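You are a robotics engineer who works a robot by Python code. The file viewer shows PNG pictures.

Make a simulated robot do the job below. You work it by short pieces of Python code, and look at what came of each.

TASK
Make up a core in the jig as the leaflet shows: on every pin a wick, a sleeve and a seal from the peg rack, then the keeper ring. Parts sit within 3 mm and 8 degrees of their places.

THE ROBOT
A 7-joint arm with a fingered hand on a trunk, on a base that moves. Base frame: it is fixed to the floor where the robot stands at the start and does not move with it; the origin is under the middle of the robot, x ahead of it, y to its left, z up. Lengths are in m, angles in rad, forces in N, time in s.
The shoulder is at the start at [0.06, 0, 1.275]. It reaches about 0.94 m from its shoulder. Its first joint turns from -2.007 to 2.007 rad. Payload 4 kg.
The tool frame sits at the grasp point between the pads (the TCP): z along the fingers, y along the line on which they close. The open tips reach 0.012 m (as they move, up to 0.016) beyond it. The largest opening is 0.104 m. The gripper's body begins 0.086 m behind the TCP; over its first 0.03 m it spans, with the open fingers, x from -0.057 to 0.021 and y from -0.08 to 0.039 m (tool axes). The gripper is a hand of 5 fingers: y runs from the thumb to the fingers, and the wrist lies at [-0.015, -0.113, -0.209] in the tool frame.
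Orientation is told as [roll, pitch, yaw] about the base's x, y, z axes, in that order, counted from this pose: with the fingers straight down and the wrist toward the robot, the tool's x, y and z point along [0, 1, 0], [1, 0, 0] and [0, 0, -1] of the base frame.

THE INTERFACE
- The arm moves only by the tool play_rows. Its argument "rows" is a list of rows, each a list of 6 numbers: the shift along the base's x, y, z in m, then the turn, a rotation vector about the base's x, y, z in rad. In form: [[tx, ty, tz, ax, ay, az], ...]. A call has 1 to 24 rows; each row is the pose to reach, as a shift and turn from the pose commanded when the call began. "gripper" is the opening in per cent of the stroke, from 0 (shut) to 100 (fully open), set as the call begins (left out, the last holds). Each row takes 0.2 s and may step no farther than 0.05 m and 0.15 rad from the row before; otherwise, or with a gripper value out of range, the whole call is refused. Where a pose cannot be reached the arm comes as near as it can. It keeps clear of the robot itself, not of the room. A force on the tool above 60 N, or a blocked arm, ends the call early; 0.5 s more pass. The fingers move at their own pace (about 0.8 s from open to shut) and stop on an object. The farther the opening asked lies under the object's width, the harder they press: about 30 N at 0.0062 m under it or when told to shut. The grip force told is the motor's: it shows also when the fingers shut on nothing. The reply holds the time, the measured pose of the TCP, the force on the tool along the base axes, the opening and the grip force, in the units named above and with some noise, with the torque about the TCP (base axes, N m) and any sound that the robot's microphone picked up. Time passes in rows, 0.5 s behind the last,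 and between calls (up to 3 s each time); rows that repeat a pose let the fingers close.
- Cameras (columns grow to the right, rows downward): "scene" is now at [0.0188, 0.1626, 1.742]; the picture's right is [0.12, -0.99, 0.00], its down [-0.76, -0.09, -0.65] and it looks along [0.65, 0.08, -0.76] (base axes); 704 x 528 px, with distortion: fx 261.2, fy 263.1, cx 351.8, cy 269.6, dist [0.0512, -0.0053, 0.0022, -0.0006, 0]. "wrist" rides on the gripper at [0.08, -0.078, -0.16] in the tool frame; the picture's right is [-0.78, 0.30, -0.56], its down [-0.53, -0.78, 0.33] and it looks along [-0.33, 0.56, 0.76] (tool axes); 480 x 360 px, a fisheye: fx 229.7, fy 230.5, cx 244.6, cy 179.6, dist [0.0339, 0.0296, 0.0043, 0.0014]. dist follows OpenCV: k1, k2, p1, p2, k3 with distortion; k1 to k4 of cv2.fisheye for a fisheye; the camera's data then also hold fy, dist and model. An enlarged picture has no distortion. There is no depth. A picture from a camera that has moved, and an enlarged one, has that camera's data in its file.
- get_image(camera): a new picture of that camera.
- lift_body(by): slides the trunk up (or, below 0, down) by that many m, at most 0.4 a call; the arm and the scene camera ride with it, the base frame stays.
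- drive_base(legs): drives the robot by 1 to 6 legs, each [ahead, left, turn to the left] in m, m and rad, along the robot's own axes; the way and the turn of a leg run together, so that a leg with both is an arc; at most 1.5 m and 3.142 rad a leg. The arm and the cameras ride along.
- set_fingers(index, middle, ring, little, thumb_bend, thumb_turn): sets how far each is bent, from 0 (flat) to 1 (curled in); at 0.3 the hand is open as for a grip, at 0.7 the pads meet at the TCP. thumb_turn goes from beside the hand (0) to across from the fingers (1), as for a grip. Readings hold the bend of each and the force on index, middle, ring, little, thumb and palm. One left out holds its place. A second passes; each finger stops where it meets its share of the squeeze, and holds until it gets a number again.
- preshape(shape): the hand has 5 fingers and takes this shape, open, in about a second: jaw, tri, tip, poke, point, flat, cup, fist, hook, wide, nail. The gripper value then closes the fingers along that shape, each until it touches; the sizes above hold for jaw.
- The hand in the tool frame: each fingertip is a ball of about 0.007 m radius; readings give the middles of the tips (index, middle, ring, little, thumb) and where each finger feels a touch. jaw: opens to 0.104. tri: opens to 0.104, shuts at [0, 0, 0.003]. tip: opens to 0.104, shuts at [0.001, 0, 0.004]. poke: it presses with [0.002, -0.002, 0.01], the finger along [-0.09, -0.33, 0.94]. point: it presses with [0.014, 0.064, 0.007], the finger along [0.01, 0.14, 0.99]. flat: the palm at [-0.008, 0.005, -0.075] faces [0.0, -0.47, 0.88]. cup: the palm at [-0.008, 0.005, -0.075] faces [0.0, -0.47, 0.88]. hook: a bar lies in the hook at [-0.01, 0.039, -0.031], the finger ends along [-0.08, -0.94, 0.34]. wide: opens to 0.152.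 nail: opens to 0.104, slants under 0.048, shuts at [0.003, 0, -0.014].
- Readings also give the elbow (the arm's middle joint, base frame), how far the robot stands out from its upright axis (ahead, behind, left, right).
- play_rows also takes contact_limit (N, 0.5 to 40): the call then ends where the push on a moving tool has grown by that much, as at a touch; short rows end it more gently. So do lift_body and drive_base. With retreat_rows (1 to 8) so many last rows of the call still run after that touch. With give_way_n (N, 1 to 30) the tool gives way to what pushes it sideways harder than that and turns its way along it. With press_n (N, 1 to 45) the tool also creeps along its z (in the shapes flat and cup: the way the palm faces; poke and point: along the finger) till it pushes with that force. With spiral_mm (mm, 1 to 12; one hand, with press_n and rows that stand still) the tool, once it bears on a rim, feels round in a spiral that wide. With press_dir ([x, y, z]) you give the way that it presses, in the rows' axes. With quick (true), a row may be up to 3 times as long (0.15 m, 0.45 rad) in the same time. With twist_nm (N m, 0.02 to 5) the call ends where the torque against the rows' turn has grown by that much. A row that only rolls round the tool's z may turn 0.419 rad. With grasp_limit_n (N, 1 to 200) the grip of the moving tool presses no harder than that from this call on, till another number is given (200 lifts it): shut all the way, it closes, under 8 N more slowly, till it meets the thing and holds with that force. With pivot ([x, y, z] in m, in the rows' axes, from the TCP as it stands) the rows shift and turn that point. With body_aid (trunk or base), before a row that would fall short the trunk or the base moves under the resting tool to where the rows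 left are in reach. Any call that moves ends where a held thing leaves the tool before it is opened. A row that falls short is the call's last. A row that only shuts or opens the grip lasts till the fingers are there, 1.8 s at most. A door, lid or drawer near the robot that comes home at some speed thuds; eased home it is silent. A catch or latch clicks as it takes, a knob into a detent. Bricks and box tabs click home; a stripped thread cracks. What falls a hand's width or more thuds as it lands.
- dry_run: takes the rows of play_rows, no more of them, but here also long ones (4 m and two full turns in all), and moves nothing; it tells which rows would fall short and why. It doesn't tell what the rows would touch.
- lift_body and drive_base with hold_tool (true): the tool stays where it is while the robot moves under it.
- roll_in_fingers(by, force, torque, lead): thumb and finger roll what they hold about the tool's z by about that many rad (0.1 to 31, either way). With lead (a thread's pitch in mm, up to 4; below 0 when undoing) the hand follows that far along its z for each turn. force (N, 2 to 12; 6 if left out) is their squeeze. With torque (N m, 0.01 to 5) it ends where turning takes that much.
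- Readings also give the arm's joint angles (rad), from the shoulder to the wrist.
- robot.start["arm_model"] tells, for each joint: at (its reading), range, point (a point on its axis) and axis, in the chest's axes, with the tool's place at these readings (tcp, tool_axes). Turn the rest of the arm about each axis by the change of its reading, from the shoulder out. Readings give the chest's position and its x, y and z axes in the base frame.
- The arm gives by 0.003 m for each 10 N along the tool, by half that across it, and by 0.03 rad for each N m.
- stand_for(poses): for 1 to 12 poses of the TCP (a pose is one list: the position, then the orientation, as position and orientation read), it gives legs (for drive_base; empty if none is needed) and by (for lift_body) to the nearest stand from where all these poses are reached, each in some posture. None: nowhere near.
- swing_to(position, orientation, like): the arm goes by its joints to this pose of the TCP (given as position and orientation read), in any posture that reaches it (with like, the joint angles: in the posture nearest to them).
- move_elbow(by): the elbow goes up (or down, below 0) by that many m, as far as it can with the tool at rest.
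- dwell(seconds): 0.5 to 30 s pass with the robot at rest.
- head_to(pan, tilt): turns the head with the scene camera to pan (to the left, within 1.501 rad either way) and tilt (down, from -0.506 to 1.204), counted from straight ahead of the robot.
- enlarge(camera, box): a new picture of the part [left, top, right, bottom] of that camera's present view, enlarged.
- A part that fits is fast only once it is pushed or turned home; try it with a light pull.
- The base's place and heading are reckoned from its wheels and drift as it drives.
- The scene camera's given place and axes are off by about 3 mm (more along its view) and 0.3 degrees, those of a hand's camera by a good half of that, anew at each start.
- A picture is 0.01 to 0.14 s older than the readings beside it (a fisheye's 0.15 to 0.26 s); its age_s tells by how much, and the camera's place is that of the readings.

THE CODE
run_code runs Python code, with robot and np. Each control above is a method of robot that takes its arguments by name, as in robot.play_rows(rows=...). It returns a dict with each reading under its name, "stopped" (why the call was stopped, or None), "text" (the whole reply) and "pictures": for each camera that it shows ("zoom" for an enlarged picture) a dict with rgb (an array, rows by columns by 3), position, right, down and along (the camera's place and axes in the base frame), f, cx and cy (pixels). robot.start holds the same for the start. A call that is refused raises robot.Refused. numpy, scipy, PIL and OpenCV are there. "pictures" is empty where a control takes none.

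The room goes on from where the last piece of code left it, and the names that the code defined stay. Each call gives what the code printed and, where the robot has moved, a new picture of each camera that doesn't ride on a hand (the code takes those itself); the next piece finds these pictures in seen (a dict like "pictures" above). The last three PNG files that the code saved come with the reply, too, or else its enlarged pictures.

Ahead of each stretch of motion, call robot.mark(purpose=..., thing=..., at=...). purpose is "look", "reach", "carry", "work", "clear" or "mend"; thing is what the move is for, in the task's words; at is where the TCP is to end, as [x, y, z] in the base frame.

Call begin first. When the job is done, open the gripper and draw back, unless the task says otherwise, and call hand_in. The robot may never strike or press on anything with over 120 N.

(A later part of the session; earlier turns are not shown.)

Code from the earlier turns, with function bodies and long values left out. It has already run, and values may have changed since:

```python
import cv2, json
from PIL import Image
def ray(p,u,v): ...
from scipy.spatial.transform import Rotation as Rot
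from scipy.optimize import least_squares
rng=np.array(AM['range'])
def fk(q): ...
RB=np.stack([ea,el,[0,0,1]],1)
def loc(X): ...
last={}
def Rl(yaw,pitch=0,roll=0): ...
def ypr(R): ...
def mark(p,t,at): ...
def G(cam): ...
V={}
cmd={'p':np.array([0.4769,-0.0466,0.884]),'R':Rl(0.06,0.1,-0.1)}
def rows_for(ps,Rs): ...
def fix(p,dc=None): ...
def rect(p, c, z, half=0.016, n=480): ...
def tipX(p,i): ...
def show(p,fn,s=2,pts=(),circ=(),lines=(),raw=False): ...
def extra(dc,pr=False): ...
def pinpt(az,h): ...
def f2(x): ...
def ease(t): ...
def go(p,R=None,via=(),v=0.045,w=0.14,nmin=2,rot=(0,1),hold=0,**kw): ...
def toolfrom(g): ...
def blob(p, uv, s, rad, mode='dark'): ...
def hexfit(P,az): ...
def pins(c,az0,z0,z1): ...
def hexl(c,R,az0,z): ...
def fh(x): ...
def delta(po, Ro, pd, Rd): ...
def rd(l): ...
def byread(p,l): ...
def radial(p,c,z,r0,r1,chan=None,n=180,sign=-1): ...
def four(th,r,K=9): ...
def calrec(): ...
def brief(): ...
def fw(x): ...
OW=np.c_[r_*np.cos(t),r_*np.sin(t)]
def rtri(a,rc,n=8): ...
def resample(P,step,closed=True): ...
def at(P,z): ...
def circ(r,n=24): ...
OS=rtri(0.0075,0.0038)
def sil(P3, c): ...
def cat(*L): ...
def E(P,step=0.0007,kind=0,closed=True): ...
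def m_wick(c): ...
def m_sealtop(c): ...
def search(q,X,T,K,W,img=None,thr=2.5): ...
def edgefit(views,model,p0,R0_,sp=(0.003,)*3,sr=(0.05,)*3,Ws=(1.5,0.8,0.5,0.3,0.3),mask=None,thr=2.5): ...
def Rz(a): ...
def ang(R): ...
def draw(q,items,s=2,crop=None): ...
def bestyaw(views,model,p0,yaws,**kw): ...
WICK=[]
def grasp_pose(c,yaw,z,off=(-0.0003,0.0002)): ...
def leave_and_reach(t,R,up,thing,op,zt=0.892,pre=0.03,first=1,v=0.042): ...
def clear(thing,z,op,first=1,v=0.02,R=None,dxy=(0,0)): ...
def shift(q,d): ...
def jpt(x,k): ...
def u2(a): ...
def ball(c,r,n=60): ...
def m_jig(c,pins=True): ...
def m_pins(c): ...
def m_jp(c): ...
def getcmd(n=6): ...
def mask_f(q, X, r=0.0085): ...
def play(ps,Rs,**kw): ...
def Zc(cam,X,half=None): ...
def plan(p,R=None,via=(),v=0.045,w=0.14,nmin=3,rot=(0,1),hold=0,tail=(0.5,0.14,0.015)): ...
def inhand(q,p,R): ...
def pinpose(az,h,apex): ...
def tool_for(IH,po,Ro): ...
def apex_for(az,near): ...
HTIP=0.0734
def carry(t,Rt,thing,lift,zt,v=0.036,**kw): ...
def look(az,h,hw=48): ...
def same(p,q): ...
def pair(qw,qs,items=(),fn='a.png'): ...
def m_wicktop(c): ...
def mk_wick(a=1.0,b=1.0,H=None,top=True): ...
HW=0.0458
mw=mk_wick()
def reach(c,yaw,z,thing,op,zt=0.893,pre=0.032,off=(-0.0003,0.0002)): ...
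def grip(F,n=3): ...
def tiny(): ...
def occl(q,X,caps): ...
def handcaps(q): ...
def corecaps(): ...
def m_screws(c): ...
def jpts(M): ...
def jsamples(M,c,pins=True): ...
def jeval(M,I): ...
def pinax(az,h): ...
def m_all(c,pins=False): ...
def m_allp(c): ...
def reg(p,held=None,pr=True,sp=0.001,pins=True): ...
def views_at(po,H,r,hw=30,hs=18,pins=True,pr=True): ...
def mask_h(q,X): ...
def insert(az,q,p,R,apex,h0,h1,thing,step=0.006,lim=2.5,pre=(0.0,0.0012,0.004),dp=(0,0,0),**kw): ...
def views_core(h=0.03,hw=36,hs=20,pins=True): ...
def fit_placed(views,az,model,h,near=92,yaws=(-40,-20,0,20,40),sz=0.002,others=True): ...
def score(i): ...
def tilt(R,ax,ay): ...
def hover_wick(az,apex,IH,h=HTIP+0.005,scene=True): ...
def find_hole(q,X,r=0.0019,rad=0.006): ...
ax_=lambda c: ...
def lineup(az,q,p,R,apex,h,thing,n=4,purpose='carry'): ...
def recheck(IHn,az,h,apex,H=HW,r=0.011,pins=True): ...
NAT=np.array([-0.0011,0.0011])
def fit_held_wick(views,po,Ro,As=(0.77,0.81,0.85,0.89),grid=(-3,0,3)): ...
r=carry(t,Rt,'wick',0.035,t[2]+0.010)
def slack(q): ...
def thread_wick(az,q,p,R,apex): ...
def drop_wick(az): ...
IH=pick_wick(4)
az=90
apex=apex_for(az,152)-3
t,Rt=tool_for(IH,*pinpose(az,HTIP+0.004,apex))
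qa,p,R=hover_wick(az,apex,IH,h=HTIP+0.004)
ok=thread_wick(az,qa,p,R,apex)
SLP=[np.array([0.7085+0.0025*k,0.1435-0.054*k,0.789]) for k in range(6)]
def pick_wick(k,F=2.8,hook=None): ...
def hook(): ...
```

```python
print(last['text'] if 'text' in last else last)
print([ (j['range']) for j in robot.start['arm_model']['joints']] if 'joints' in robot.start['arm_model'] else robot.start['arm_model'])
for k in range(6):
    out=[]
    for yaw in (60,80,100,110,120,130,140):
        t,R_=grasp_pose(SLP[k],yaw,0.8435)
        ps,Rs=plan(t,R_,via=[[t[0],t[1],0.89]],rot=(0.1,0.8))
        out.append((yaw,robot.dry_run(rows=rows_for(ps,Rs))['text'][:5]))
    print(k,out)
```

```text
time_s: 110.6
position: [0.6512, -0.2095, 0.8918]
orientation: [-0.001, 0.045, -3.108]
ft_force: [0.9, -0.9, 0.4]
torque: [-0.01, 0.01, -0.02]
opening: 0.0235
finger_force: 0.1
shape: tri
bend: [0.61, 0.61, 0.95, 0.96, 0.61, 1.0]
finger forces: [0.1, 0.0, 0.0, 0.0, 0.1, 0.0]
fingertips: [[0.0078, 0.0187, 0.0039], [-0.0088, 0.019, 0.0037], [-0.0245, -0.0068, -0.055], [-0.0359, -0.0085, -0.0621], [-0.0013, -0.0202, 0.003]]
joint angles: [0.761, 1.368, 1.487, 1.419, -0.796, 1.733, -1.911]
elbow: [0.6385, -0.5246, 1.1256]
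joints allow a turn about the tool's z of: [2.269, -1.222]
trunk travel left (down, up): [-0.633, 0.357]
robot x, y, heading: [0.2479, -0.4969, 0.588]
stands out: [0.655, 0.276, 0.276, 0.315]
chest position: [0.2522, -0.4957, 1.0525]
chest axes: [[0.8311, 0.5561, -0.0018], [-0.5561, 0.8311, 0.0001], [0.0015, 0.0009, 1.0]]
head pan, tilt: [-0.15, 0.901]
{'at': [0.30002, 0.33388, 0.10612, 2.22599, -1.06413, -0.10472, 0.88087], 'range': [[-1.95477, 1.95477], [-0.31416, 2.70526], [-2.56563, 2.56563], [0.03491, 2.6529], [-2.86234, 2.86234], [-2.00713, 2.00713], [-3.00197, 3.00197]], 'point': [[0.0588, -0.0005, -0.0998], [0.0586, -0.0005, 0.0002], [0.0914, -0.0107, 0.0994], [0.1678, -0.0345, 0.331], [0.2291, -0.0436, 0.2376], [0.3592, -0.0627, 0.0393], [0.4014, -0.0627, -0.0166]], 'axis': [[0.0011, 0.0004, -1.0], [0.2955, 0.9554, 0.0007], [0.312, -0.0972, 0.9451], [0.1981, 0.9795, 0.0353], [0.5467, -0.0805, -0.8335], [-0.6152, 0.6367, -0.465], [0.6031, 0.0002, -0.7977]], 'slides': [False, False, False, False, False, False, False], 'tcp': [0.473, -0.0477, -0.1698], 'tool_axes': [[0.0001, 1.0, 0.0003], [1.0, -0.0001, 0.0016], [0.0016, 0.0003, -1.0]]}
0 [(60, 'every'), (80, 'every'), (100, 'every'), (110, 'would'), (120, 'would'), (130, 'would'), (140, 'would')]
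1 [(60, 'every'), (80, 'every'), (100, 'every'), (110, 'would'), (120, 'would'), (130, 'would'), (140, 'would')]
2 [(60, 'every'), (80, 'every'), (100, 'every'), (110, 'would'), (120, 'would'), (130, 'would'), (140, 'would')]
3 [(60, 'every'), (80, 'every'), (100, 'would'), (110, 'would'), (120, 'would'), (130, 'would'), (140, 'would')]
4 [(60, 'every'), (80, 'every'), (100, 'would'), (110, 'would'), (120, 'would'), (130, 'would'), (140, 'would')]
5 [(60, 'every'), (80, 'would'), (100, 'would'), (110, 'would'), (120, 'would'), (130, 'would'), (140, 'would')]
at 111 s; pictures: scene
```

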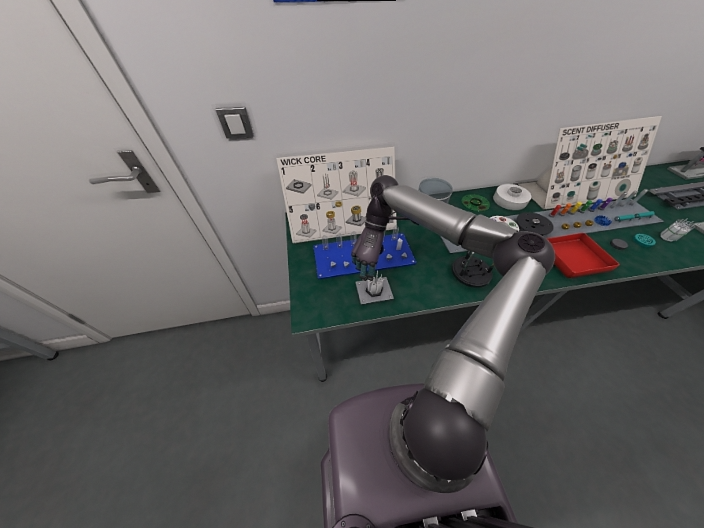

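```python
ims=[]
for k in range(6):
    V['SLs%d'%k]=q=Zc('scene',SLP[k]+[0,0,0.03],18); ims.append(cv2.resize(q['rgb'][:,88:616],(480,480),interpolation=cv2.INTER_CUBIC))
Image.fromarray(np.vstack([np.hstack(ims[:3]),np.hstack(ims[3:])])).save('a.png')
q=Zc('scene',[0.62,0,0.80],110); show(q,'b.png',2)
print(q['position'], list(V.keys()))
print(np.round(OS*1000,1).tolist()); print(np.round(OW*1000,1).tolist())
```

```text
[0.019  0.1405 1.5177] ['A_jig', 'A_rack', 'A_s', 'A_rack2', 'A_base', 'A_s2', 'B_base', 'B_s', 'B_w1', 'B_se1', 'B_sl1', 'B_rack', 'B_sj', 'B_sr1', 'B_sr2', 'B_ring', 'B_tip', 'B_th', 'B_st', 'C_base', 'C_s', 'C_base2', 'C_s2', 'D_base', 'D_s', 'E_base', 'E_s', 'F_base', 'F_s', 'G_base', 'G_s', 'H_base', 'H_s', 'H_w1', 'H_se1', 'H_sl1', 'H_rack', 'H_i', 'H_t', 'H_st', 'I_base', 'I_s', 'J_base', 'J_s', 'K_base', 'K_s', 'L_base', 'L_s', 'M_base', 'M_s', 'N_base', 'N_s', 'O_w', 'O_s', 'P_w', 'P_s', 'Q_w', 'R_w', 'R_s', 'R_w2', 'R_s2', 'SLs0', 'SLs1', 'SLs2', 'SLs3', 'SLs4', 'SLs5']
[[9.3, -3.3], [10.2, -2.6], [10.8, -1.6], [11.2, -0.6], [11.2, 0.6], [10.8, 1.6], [10.2, 2.6], [9.3, 3.3], [-1.8, 9.7], [-2.9, 10.1], [-4.0, 10.2], [-5.1, 9.9], [-6.1, 9.4], [-6.8, 8.5], [-7.3, 7.5], [-7.5, 6.4], [-7.5, -6.4], [-7.3, -7.5], [-6.8, -8.5], [-6.1, -9.4], [-5.1, -9.9], [-4.0, -10.2], [-2.9, -10.1], [-1.8, -9.7]]
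[[9.6, 0.0], [9.5, 0.8], [9.1, 1.6], [8.5, 2.3], [7.8, 2.8], [7.1, 3.3], [6.5, 3.8], [5.9, 4.2], [5.4, 4.5], [4.9, 4.9], [4.4, 5.2], [3.9, 5.6], [3.4, 5.9], [2.9, 6.2], [2.3, 6.4], [1.8, 6.7], [1.2, 7.0], [0.6, 7.2], [0.0, 7.5], [-0.7, 7.8], [-1.4, 8.2], [-2.3, 8.5], [-3.1, 8.6], [-4.0, 8.6], [-4.8, 8.3], [-5.4, 7.8], [-5.9, 7.0], [-6.2, 6.2], [-6.4, 5.3], [-6.5, 4.5], [-6.5, 3.8], [-6.6, 3.1], [-6.6, 2.4], [-6.7, 1.8], [-6.7, 1.2], [-6.8, 0.6], [-6.8, 0.0], [-6.8, -0.6], [-6.7, -1.2], [-6.7, -1.8], [-6.6, -2.4], [-6.6, -3.1], [-6.5, -3.8], [-6.5, -4.5], [-6.4, -5.3], [-6.2, -6.2], [-5.9, -7.0], [-5.4, -7.8], [-4.8, -8.3], [-4.0, -8.6], [-3.1, -8.6], [-2.3, -8.5], [-1.4, -8.2], [-0.7, -7.8], [-0.0, -7.5], [0.6, -7.2], [1.2, -7.0], [1.8, -6.7], [2.3, -6.4], [2.9, -6.2], [3.4, -5.9], [3.9, -5.6], [4.4, -5.2], [4.9, -4.9], [5.4, -4.5], [5.9, -4.2], [6.5, -3.8], [7.1, -3.3], [7.8, -2.8], [8.5, -2.3], [9.1, -1.6], [9.5, -0.8]]
at 111 s; pictures: a.png, b.png
```

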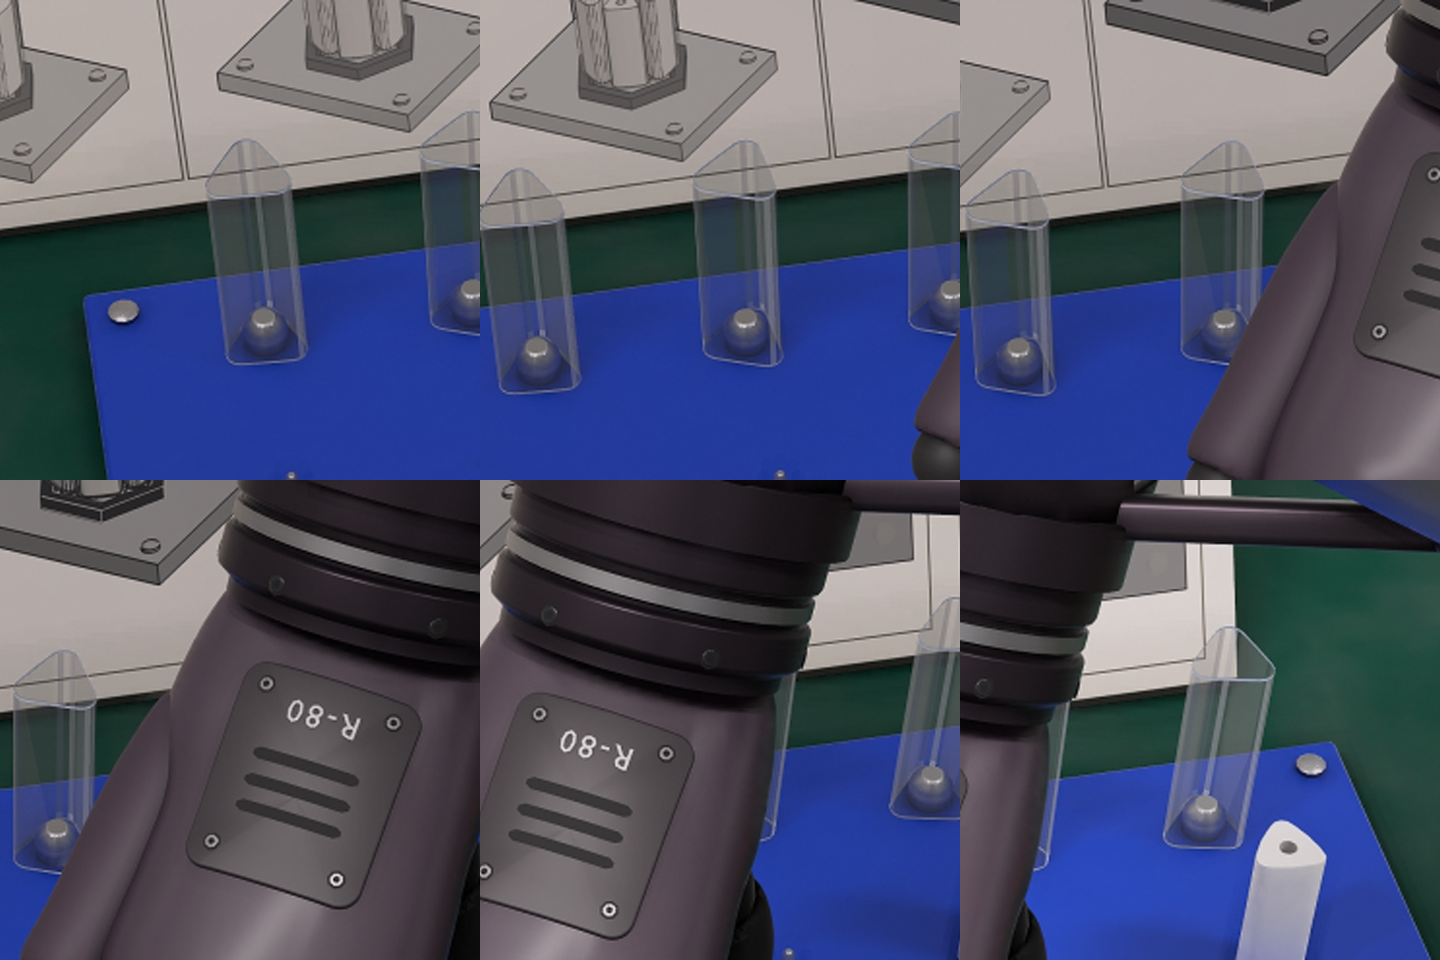

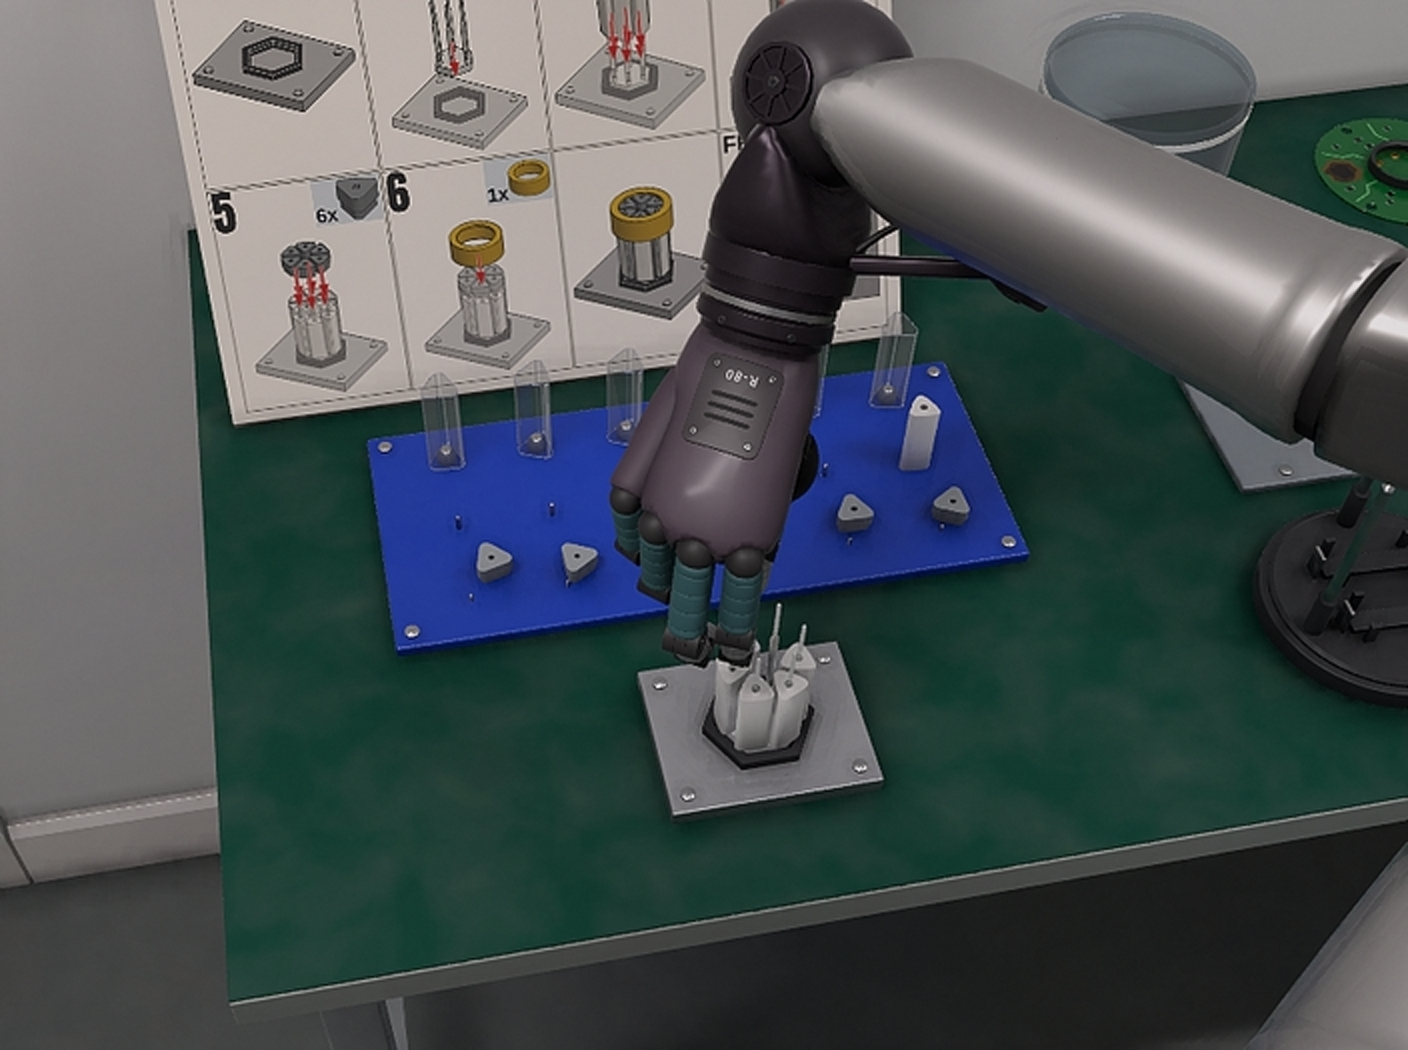

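```python
HS=0.057
def mk_sleeve(s=1.0,H=None,off=0.0):
    H=H or HS; P=rtri(0.0075*s+off,0.0038*s+off)
    def mdl(c): return cat(E(at(P,0.0002),kind=1),E(at(P,H-0.0002),kind=1))
    return mdl
SLV={}
for k in (0,1,2,5):
    q=fix(V['SLs%d'%k]); best=None
    for H in (0.054,0.055,0.056,0.057,0.058):
        p,R,i=bestyaw([q],mk_sleeve(1.0,H,-0.0002),SLP[k],(-30,-15,0,15),sp=(.003,.003,.0001),sr=(.001,.001,.3),Ws=(2,1,.5,.3,.3),thr=1.5)
        if best is None or i['in'][0][0]>best[2]['in'][0][0]: best=(p,R,i,H)
    SLV[k]=best[:2]; print(k,np.round(best[0],4),np.round(ang(best[1]),1),best[2]['in'],best[3])
Image.fromarray(np.hstack([draw(fix(V['SLs%d'%k]),[(mk_sleeve(1,0.057,-0.0002),*SLV[k])],1.5)[:,300:760] for k in (0,1,5)])).save('a.png')
# reach search with my own arm model
qn=np.array(last['joint angles']); CP=loc(last['chest position']); CR=RB.T@np.array(last['chest axes']).T
a,b,_=fk(qn); print(CP+CR@a,cmd['p'],np.round(ypr(CR@b),1))
def feas(t,R,dx,dy,dz):
    p=CR.T@(t-CP-[dx,dy,dz]); Rr=CR.T@R
    def f(q):
        a,b,_=fk(q); return np.r_[(a-p)*10,Rot.from_matrix(b@Rr.T).as_rotvec(),0.001*(q-qn),0.01*max(0,abs(q[5])-1.6)]
    s=least_squares(f,qn,bounds=(rng[:,0]+0.02,rng[:,1]-0.02)); return np.linalg.norm(s.fun[:6]),s.x
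tg=[(np.array([0.7085,0.1435,0.8435]),120),(np.array([0.7085,0.1435,0.91]),120),(np.array([0.721,-0.1265,0.8435]),128),(np.array([0.721,-0.1265,0.91]),128),(np.array([0.716,-0.018,0.8435]),160),(np.array([0.6669,-0.129,0.832]),116)]
for dx,dy,dz in [(0,0,0),(0,0,0.1),(0,0,0.2),(0.05,0,0.1),(0.1,0,0),(0.1,0,0.1),(0.1,-0.1,0.0),(0.1,-0.1,0.1),(0,-0.1,0.1),(0.0,0.1,0.1),(0.15,0,0),(0.15,0,0.1)]:
    print((dx,dy,dz),[(round(e,3),round(q[5],2)) for e,q in (feas(t,Rl(y),dx,dy,dz) for t,y in tg)])
```

```text
0 [0.7074 0.1439 0.789 ] [-0.  -0.  -1.8] [(46, 174)] 0.054
1 [0.7101 0.09   0.789 ] [  0.   -0.  -20.3] [(39, 174)] 0.054
2 [0.7142 0.0352 0.789 ] [ -0.    0.  -19.5] [(34, 174)] 0.058
5 [ 0.7202 -0.126   0.789 ] [ -0.    0.  -11.4] [(51, 174)] 0.054
[0.4949 0.0144 0.8907] [0.4954 0.0149 0.8916] [148.3   2.7  -0.1]
(0, 0, 0) [(np.float64(0.07), np.float64(1.75)), (np.float64(0.084), np.float64(1.82)), (np.float64(0.275), np.float64(1.82)), (np.float64(0.294), np.float64(1.89)), (np.float64(0.274), np.float64(1.94)), (np.float64(0.015), np.float64(1.96))]
(0, 0, 0.1) [(np.float64(0.096), np.float64(1.61)), (np.float64(0.073), np.float64(1.71)), (np.float64(0.292), np.float64(1.68)), (np.float64(0.275), np.float64(1.78)), (np.float64(0.289), np.float64(1.79)), (np.float64(0.049), np.float64(1.8))]
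(0, 0, 0.2) [(np.float64(0.175), np.float64(1.42)), (np.float64(0.116), np.float64(1.55)), (np.float64(0.363), np.float64(1.48)), (np.float64(0.31), np.float64(1.62)), (np.float64(0.358), np.float64(1.59)), (np.float64(0.134), np.float64(1.6))]
(0.05, 0, 0.1) [(np.float64(0.0), np.float64(1.53)), (np.float64(0.0), np.float64(1.58)), (np.float64(0.106), np.float64(1.84)), (np.float64(0.084), np.float64(1.95)), (np.float64(0.094), np.float64(1.95)), (np.float64(0.0), np.float64(1.62))]
(0.1, 0, 0) [(np.float64(0.0), np.float64(1.48)), (np.float64(0.0), np.float64(1.56)), (np.float64(0.0), np.float64(1.82)), (np.float64(0.0), np.float64(1.92)), (np.float64(0.0), np.float64(1.88)), (np.float64(0.0), np.float64(1.61))]
(0.1, 0, 0.1) [(np.float64(0.0), np.float64(1.38)), (np.float64(0.0), np.float64(1.45)), (np.float64(0.0), np.float64(1.73)), (np.float64(0.0), np.float64(1.78)), (np.float64(0.0), np.float64(1.78)), (np.float64(0.0), np.float64(1.57))]
(0.1, -0.1, 0.0) [(np.float64(0.0), np.float64(1.43)), (np.float64(0.0), np.float64(1.51)), (np.float64(0.0), np.float64(1.67)), (np.float64(0.0), np.float64(1.76)), (np.float64(0.0), np.float64(1.85)), (np.float64(0.0), np.float64(1.53))]
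(0.1, -0.1, 0.1) [(np.float64(0.0), np.float64(1.33)), (np.float64(0.0), np.float64(1.39)), (np.float64(0.0), np.float64(1.62)), (np.float64(0.0), np.float64(1.65)), (np.float64(0.0), np.float64(1.76)), (np.float64(0.0), np.float64(1.42))]
(0, -0.1, 0.1) [(np.float64(0.151), np.float64(1.48)), (np.float64(0.128), np.float64(1.58)), (np.float64(0.212), np.float64(1.69)), (np.float64(0.193), np.float64(1.79)), (np.float64(0.293), np.float64(1.75)), (np.float64(0.0), np.float64(1.64))]
(0.0, 0.1, 0.1) [(np.float64(0.094), np.float64(1.69)), (np.float64(0.071), np.float64(1.79)), (np.float64(0.419), np.float64(1.61)), (np.float64(0.403), np.float64(1.72)), (np.float64(0.335), np.float64(1.77)), (np.float64(0.196), np.float64(1.73))]
(0.15, 0, 0) [(np.float64(0.0), np.float64(1.37)), (np.float64(0.0), np.float64(1.45)), (np.float64(0.0), np.float64(1.67)), (np.float64(0.0), np.float64(1.75)), (np.float64(0.0), np.float64(1.72)), (np.float64(0.0), np.float64(1.6))]
(0.15, 0, 0.1) [(np.float64(0.0), np.float64(1.28)), (np.float64(0.0), np.float64(1.34)), (np.float64(0.0), np.float64(1.62)), (np.float64(0.0), np.float64(1.64)), (np.float64(0.0), np.float64(1.65)), (np.float64(0.0), np.float64(1.49))]
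at 111 s; pictures: a.png
```

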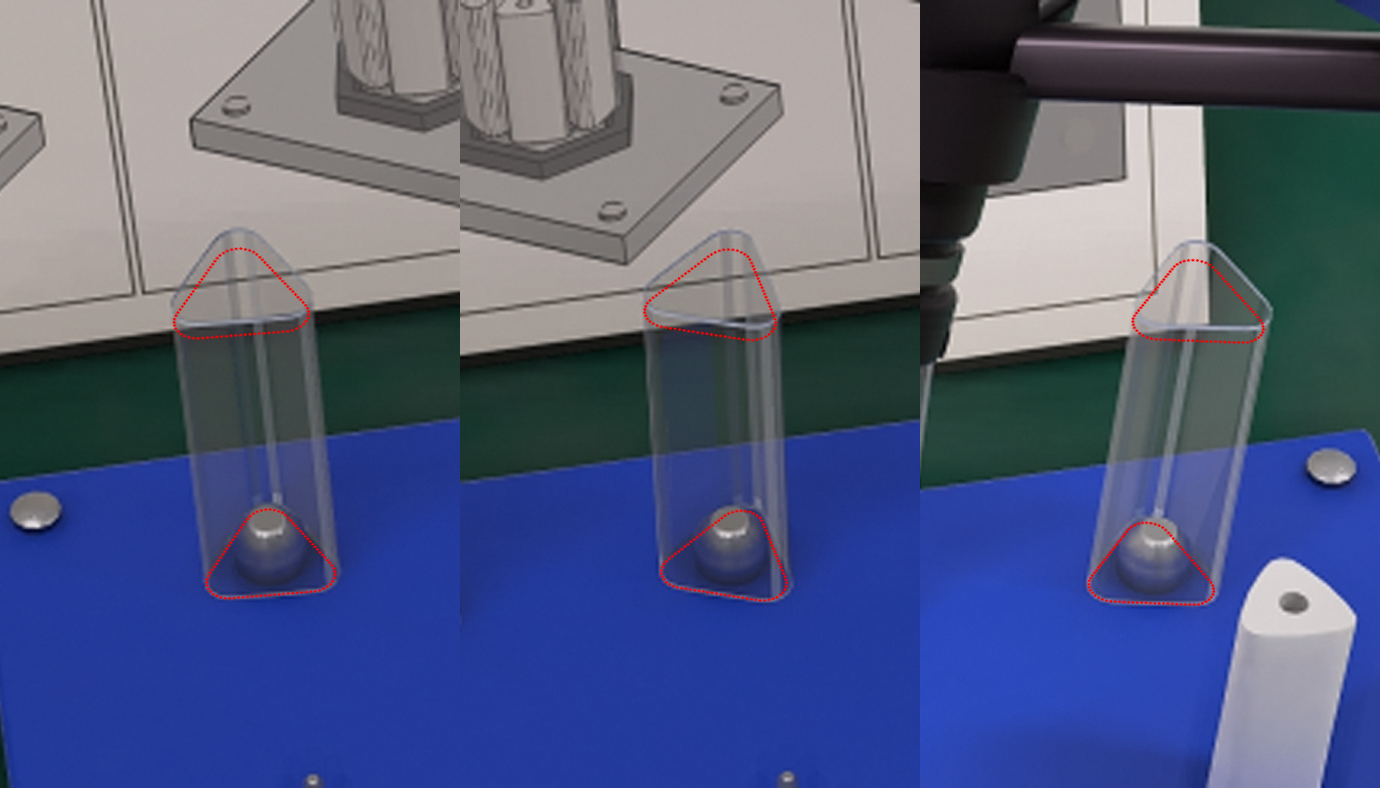

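```python
q=Zc('scene',[0.80,0.03,0.88],130); V['leaf']=q; show(q,'a.png',2)
q2=V['B_s']; print(q2['position'],q2['rgb'].shape,q2['f'])
for yaw in (100,104,108,112):
    t,R_=grasp_pose(WICK[5][0],yaw,0.832,NAT)
    ps,Rs=plan(t,R_,via=[[0.58,-0.06,0.895],[t[0],t[1],0.864]],rot=(0.1,0.8)); print(yaw,robot.dry_run(rows=rows_for(ps,Rs))['text'][:100])
for k in range(6):
    out=[]
    for yaw in (-25,0,40):
        t,R_=grasp_pose(SLP[k],yaw,0.846)
        ps,Rs=plan(t,R_,via=[[t[0],t[1],0.89]],rot=(0.0,0.9),w=0.149)
        out.append((yaw,len(ps),robot.dry_run(rows=rows_for(ps,Rs)[-24:])['text'][:5]))
    print(k,out)
```

```text
[0.0198 0.1417 1.5188] (525, 704, 3) 2034.2
100 every row is in reach
fingertips at the last pose, as now bent (base frame): [[0.855, -0.227, 0.828]
104 every row is in reach
fingertips at the last pose, as now bent (base frame): [[0.855, -0.229, 0.828]
108 every row is in reach
fingertips at the last pose, as now bent (base frame): [[0.855, -0.23, 0.828],
112 every row is in reach
fingertips at the last pose, as now bent (base frame): [[0.854, -0.231, 0.828]
0 [(-25, 26, 'every'), (0, 23, 'every'), (40, 17, 'every')]
1 [(-25, 26, 'every'), (0, 23, 'every'), (40, 17, 'every')]
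2 [(-25, 26, 'every'), (0, 23, 'every'), (40, 17, 'every')]
3 [(-25, 26, 'every'), (0, 23, 'every'), (40, 17, 'every')]
4 [(-25, 26, 'every'), (0, 23, 'every'), (40, 17, 'every')]
5 [(-25, 26, 'every'), (0, 23, 'every'), (40, 17, 'every')]
at 111 s; pictures: scene, a.png
```

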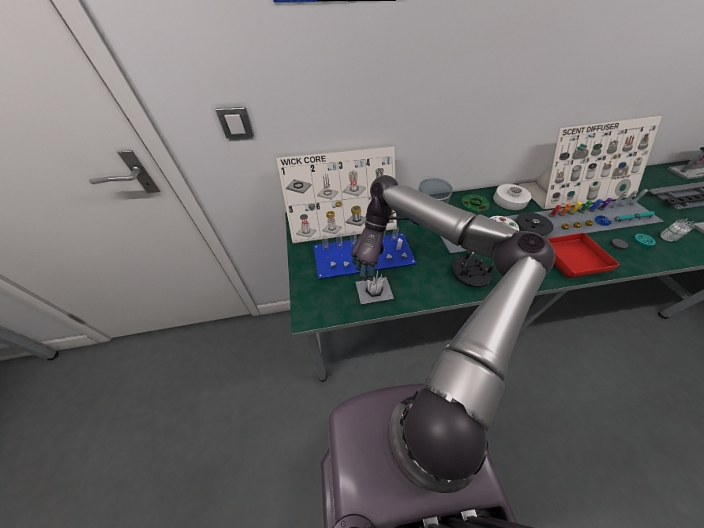

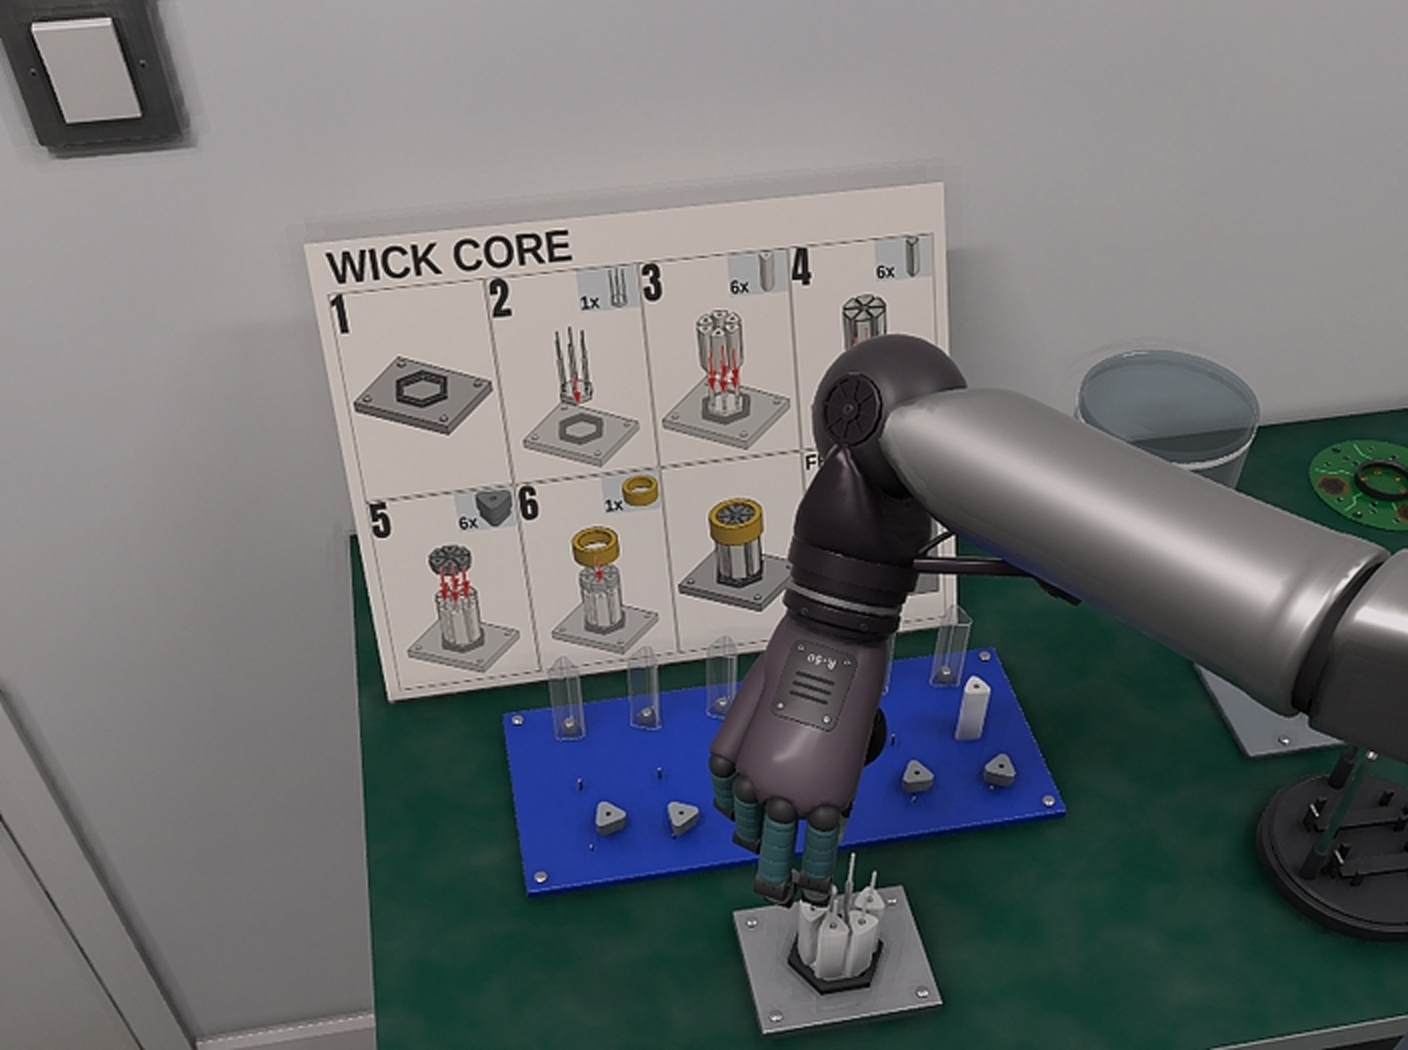

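```python
q=fix(V['leaf'])
def rr(u,v): return ray(q,(u+.5)/2-.5,(v+.5)/2-.5)
def onzz(r,z): o,d=r; return o+d*(z-o[2])/d[2]
BL=onzz(rr(390,702),0.784); BR=onzz(rr(956,627),0.784); print(BL,BR)
e=(BR-BL)/np.linalg.norm(BR-BL)
for (u,v),B in (((304,243),BL),((943,182),BR)):
    o,d=rr(u,v); s=((B-o)@e)/(d@e); print('perp',o+s*d)
# equal width
from scipy.optimize import brentq
w=np.linalg.norm(BR-BL); z=brentq(lambda z:np.linalg.norm(onzz(rr(304,243),z)-onzz(rr(943,182),z))-w,0.8,1.3); print(z,onzz(rr(304,243),z),onzz(rr(943,182),z))
print('table back',onzz(rr(350,535),0.783),onzz(rr(1400,409),0.783))
```

```text
[0.7588 0.2686 0.784 ] [ 0.7773 -0.1498  0.784 ]
perp [0.9005 0.2749 1.0512]
perp [ 0.9281 -0.1431  1.0467]
1.04767746375896 [0.9071 0.2759 1.0477] [ 0.9261 -0.1425  1.0477]
table back [0.95   0.2995 0.783 ] [ 0.9917 -0.5992  0.783 ]
at 111 s; pictures: none, as the robot has not moved
```

```python
def pick_wick(k,F=2.8,hook=None,dy=0):
    yaw=ang(WICK[k][1])[2]+120+dy
    reach(WICK[k][0],yaw,0.8320,'wick',0.026,off=NAT,zt=0.89,pre=0.028)
    if hook: hook()
    q=fix(Zc('wrist',WICK[k][0]+[0,0,0.025],36))
    p,R,i=edgefit([q],mw,*WICK[k],sp=(.003,.003,.0005),sr=(.003,.003,.05),Ws=(3,2,1,.5,.3,.3),mask=mask_f,thr=1.5)
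    IH=inhand(q,p,R@Rz(120+dy*0.6)); print('wick in tool',np.round(IH[0]*1000,1),'yaw',np.round(ang(R)[2]+120-yaw,1),i['in'])
    if np.hypot(*(IH[0][:2]-NAT))>0.0028: raise Exception('off')
    grip(F)
    b=np.r_[NAT+1.2*(IH[0][:2]-NAT),0.042]; d=np.r_[NAT,0.042-HW]-b; d/=np.linalg.norm(d)
    return b,Rot.from_rotvec(np.cross(IH[1][:,2],d)).as_matrix()@IH[1]
IH=pick_wick(5,hook=hook,dy=-6); az=330; apex=apex_for(az,152)-4
t,Rt=tool_for(IH,*pinpose(az,HTIP+0.004,apex)); r=carry(t,Rt,'wick',0.035,t[2]+0.010)
if r: qa,p,R=hover_wick(az,apex,IH,h=HTIP+0.004)
```

```text
t 113.0 tcp [ 0.6673 -0.1305  0.8329] [110.07  -0.17  -0.06] err [ 1.  -0.1  0.9] F [-0.4 -0.  -0.3] open 0.0242 ff [0.1, 0.0, 0.0]
wick in tool [ 1.2 -1.2 43.1] yaw 6.7 [(182, 245)]
Traceback (most recent call last):
  File "code98", line 12, in <module>
    IH=pick_wick(5,hook=hook,dy=-6); az=330; apex=apex_for(az,152)-4
  File "code98", line 8, in pick_wick
    if np.hypot(*(IH[0][:2]-NAT))>0.0028: raise Exception('off')
                                          ^^^^^^^^^^^^^^^^^^^^^^
Exception: off
at 113 s; pictures: scene, 662_zoom.png, 664_zoom.png, 667_zoom.png
```

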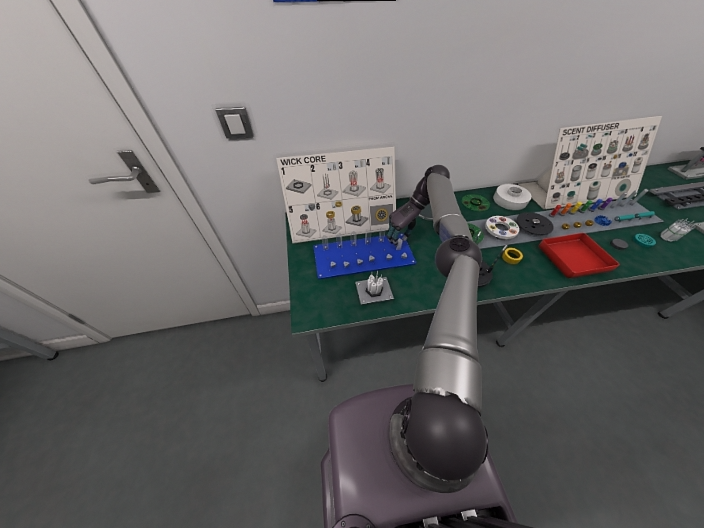

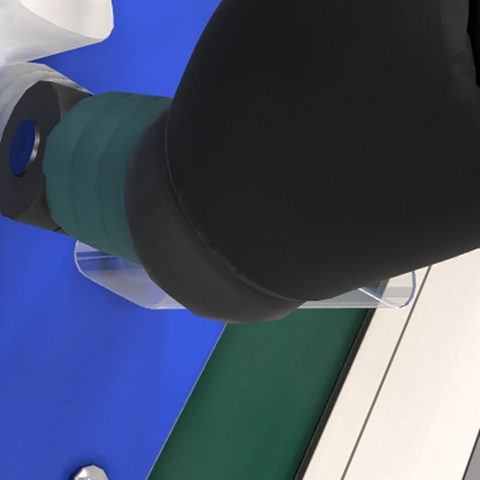

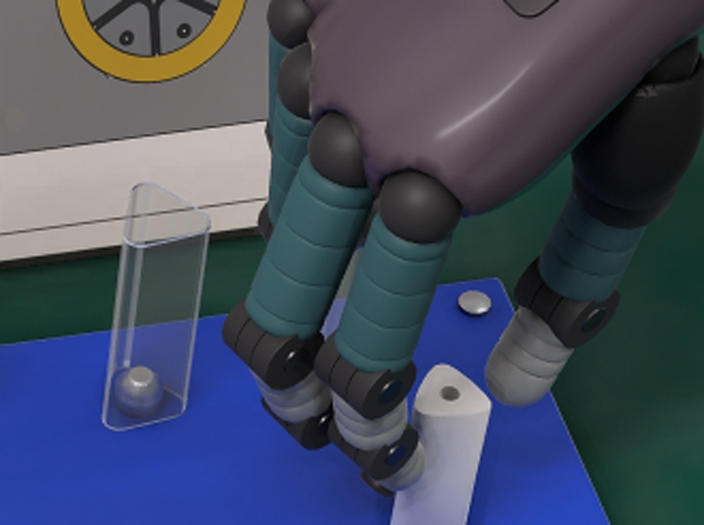

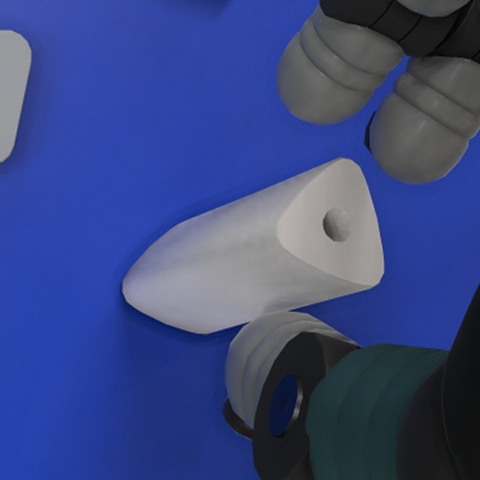

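```python
V['ring2']=Zc('scene',[0.56,-0.52,0.79],25); V['post']=Zc('scene',[0.52,-0.42,0.82],70); V['above']=Zc('scene',[0.80,-0.10,0.84],35)
for k in range(5): V['SLs%d'%k]=Zc('scene',SLP[k]+[0,0,0.03],18)
d=cmd['R']@np.array([0.0016,-0.0014,0]); t=cmd['p']+d
mark('reach','wick',t)
play([cmd['p']+0.8*d,t,t],[cmd['R']]*3,gripper=0,grasp_limit_n=2.8)
q=fix(Zc('wrist',WICK[5][0]+[0,0,0.025],36)); show(q,'b.png',1.5,raw=True)
b=np.r_[NAT+[0.0004,-0.0003],0.0425]; d=np.r_[NAT,0.0425-HW]-b; d/=np.linalg.norm(d)
R1=cmd['R'].T@WICK[5][1]@Rz(120-3.5); IH=(b,Rot.from_rotvec(np.cross(R1[:,2],d)).as_matrix()@R1)
az=330; apex=apex_for(az,152)-4
if last['opening']<0.009 and last['opening']>0.002:
    t,Rt=tool_for(IH,*pinpose(az,HTIP+0.004,apex)); r=carry(t,Rt,'wick',0.035,t[2]+0.010)
    if r: qa,p,R=hover_wick(az,apex,IH,h=HTIP+0.004)
```

```text
t 114.9 tcp [ 0.6654 -0.1314  0.8331] [110.01  -0.11  -0.11] err [0.2 0.9 1.1] F [-0.4  0.4  0.8] open 0.0046 ff [1.5, 2.3, 3.2]
  > touch: [[0.0029, 0.0074, 0.0038], [-0.0036, 0.007, 0.0038], -, -, [-0.0001, -0.0031, 0.0028]]
t 117.9 tcp [ 0.512  -0.0111  0.9172] [145.59  -1.66  -0.4 ] err [ 0.4  0.6 -1. ] F [-0.   0.7 -0.3] open 0.0046 ff [1.3, 2.0, 2.9]
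  > touch: [[0.0043, 0.0071, 0.0049], [-0.004, 0.0076, 0.0038], -, -, [0.0005, -0.0037, 0.003]]
reg wrist [-1.13  1.05  0.87] [-0.04 -0.04 -0.09] [(263, 375)]
reg scene [-0.02 -0.16  0.02] [-0.  0. -0.] [(349, 430)]
  top: stereo [-1.7 -0.  -6. ] miss 2.69 [101, 35] prior [-0.4  1.5 -2.8]
  (hand view only)
  spread [0.26 0.12 0.05]
off [-2.27  2.7   0.44] [2.8 0.5 4.8] squash (0.81, 0.97) [(78, 132), (68, 82)] in tool [-1.4  2.6 43. ] [-0.4  1.1 -2.8]
at 118 s; pictures: scene, b.png, a.png
```

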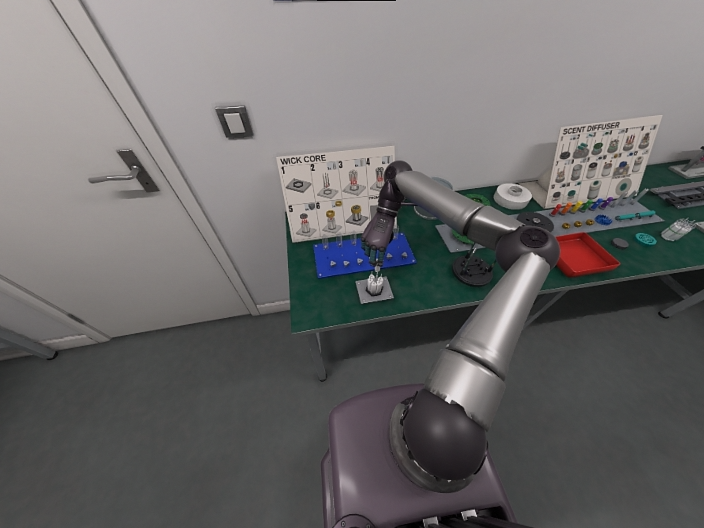

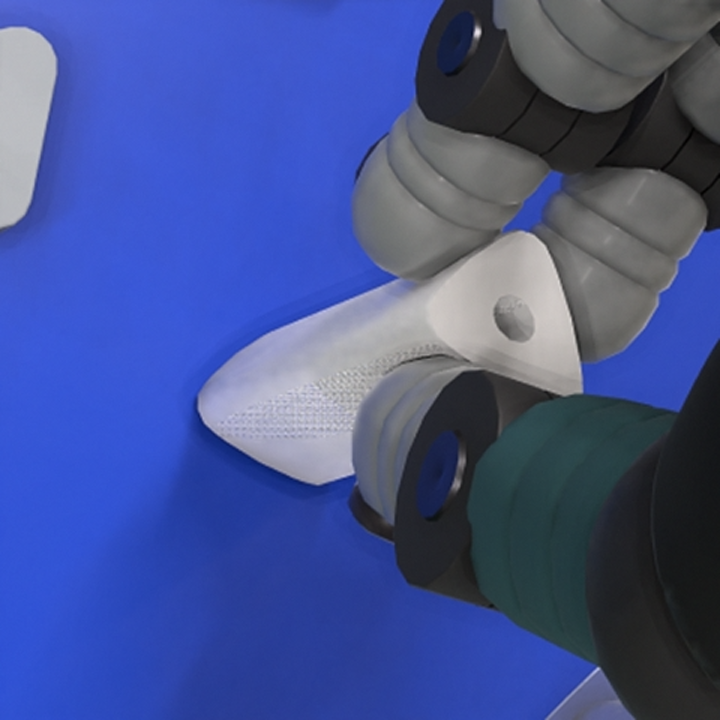

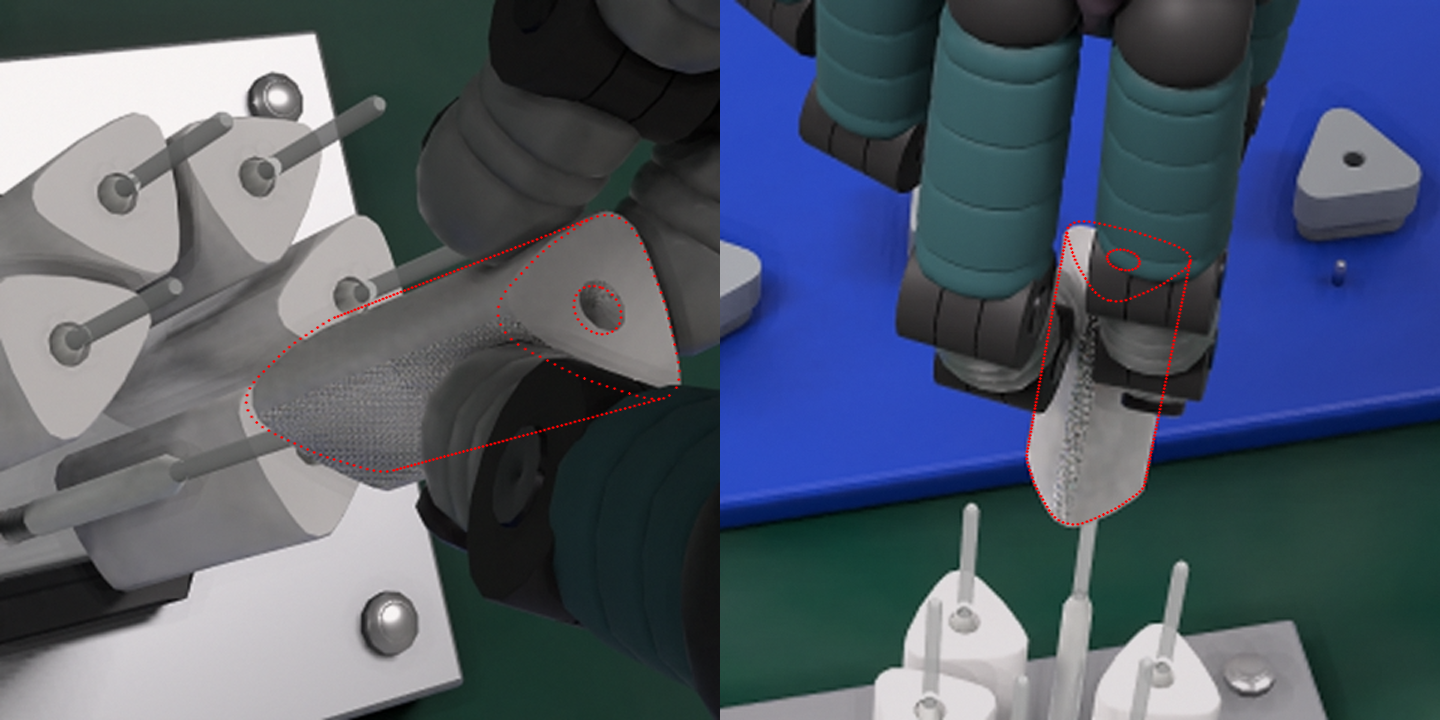

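```python
po=cmd['p']+cmd['R']@IH[0]; qa,qb=views_at(po,HW,0.011,hw=32)
mk=lambda v,X: mask_f(v,X)&(mask_h(v,X) if v['cam']=='scene' else True)
out=[]
for a in (0.81,0.88,0.95):
  for b in (0.95,1.0):
    for dx in (-0.001,0.001):
      for dy in (-0.001,0.001):
        for yw in (-4,4):
            p1=p+[dx,dy,0]; top=p+R@[0,0,HW]; d=top-p1; d/=np.linalg.norm(d); R1=Rot.from_rotvec(np.cross(R[:,2],d)).as_matrix()@R@Rz(yw)
            o=edgefit([qa,qb],mk_wick(a,b),p1,R1,sp=(.002,.002,.001),sr=(.04,.04,.08),Ws=(1.2,.6,.3),mask=mk,thr=1.2); out.append((o,(a,b)))
out.sort(key=lambda o:-sum(x[0] for x in o[0][2]['in']))
pd,Rd=pinpose(az,HTIP+0.004,apex)
for o,a in out[:8]: print(a,np.round((o[0]-pd)*1000,2),np.round(ang(o[1]@Rd.T),1),o[2]['in'])
(p2,R2_,_),a=out[0]; pair(qa,qb,[(mk_wick(*a),p2,R2_)])
```

```text
reg wrist [-1.13  1.04  0.89] [-0.04 -0.04 -0.09] [(263, 375)]
reg scene [-0.02 -0.16  0.02] [-0.  0. -0.] [(350, 430)]
(0.81, 0.95) [-1.8   2.39 -0.73] [ 0.9 -0.8  2.6] [(97, 134), (53, 83)]
(0.81, 0.95) [-1.75  2.33 -0.84] [ 0.7 -0.8  3.2] [(98, 134), (47, 83)]
(0.81, 0.95) [-2.72  2.75  0.28] [2.6 0.5 3.7] [(82, 131), (59, 82)]
(0.81, 0.95) [-1.71  2.32 -0.89] [ 0.6 -0.8  4.2] [(97, 134), (44, 83)]
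(0.81, 1.0) [-1.58  2.29 -0.7 ] [ 0.7 -0.9  4.5] [(92, 137), (48, 83)]
(0.81, 0.95) [-1.69  2.31 -0.96] [ 0.5 -0.8  4.5] [(99, 134), (40, 84)]
(0.81, 1.0) [-1.64  2.35 -0.61] [ 1.  -0.8  3.7] [(90, 137), (49, 83)]
(0.81, 1.0) [-1.61  2.34 -0.65] [ 0.9 -0.8  4.2] [(89, 137), (50, 83)]
at 118 s; pictures: a.png
```

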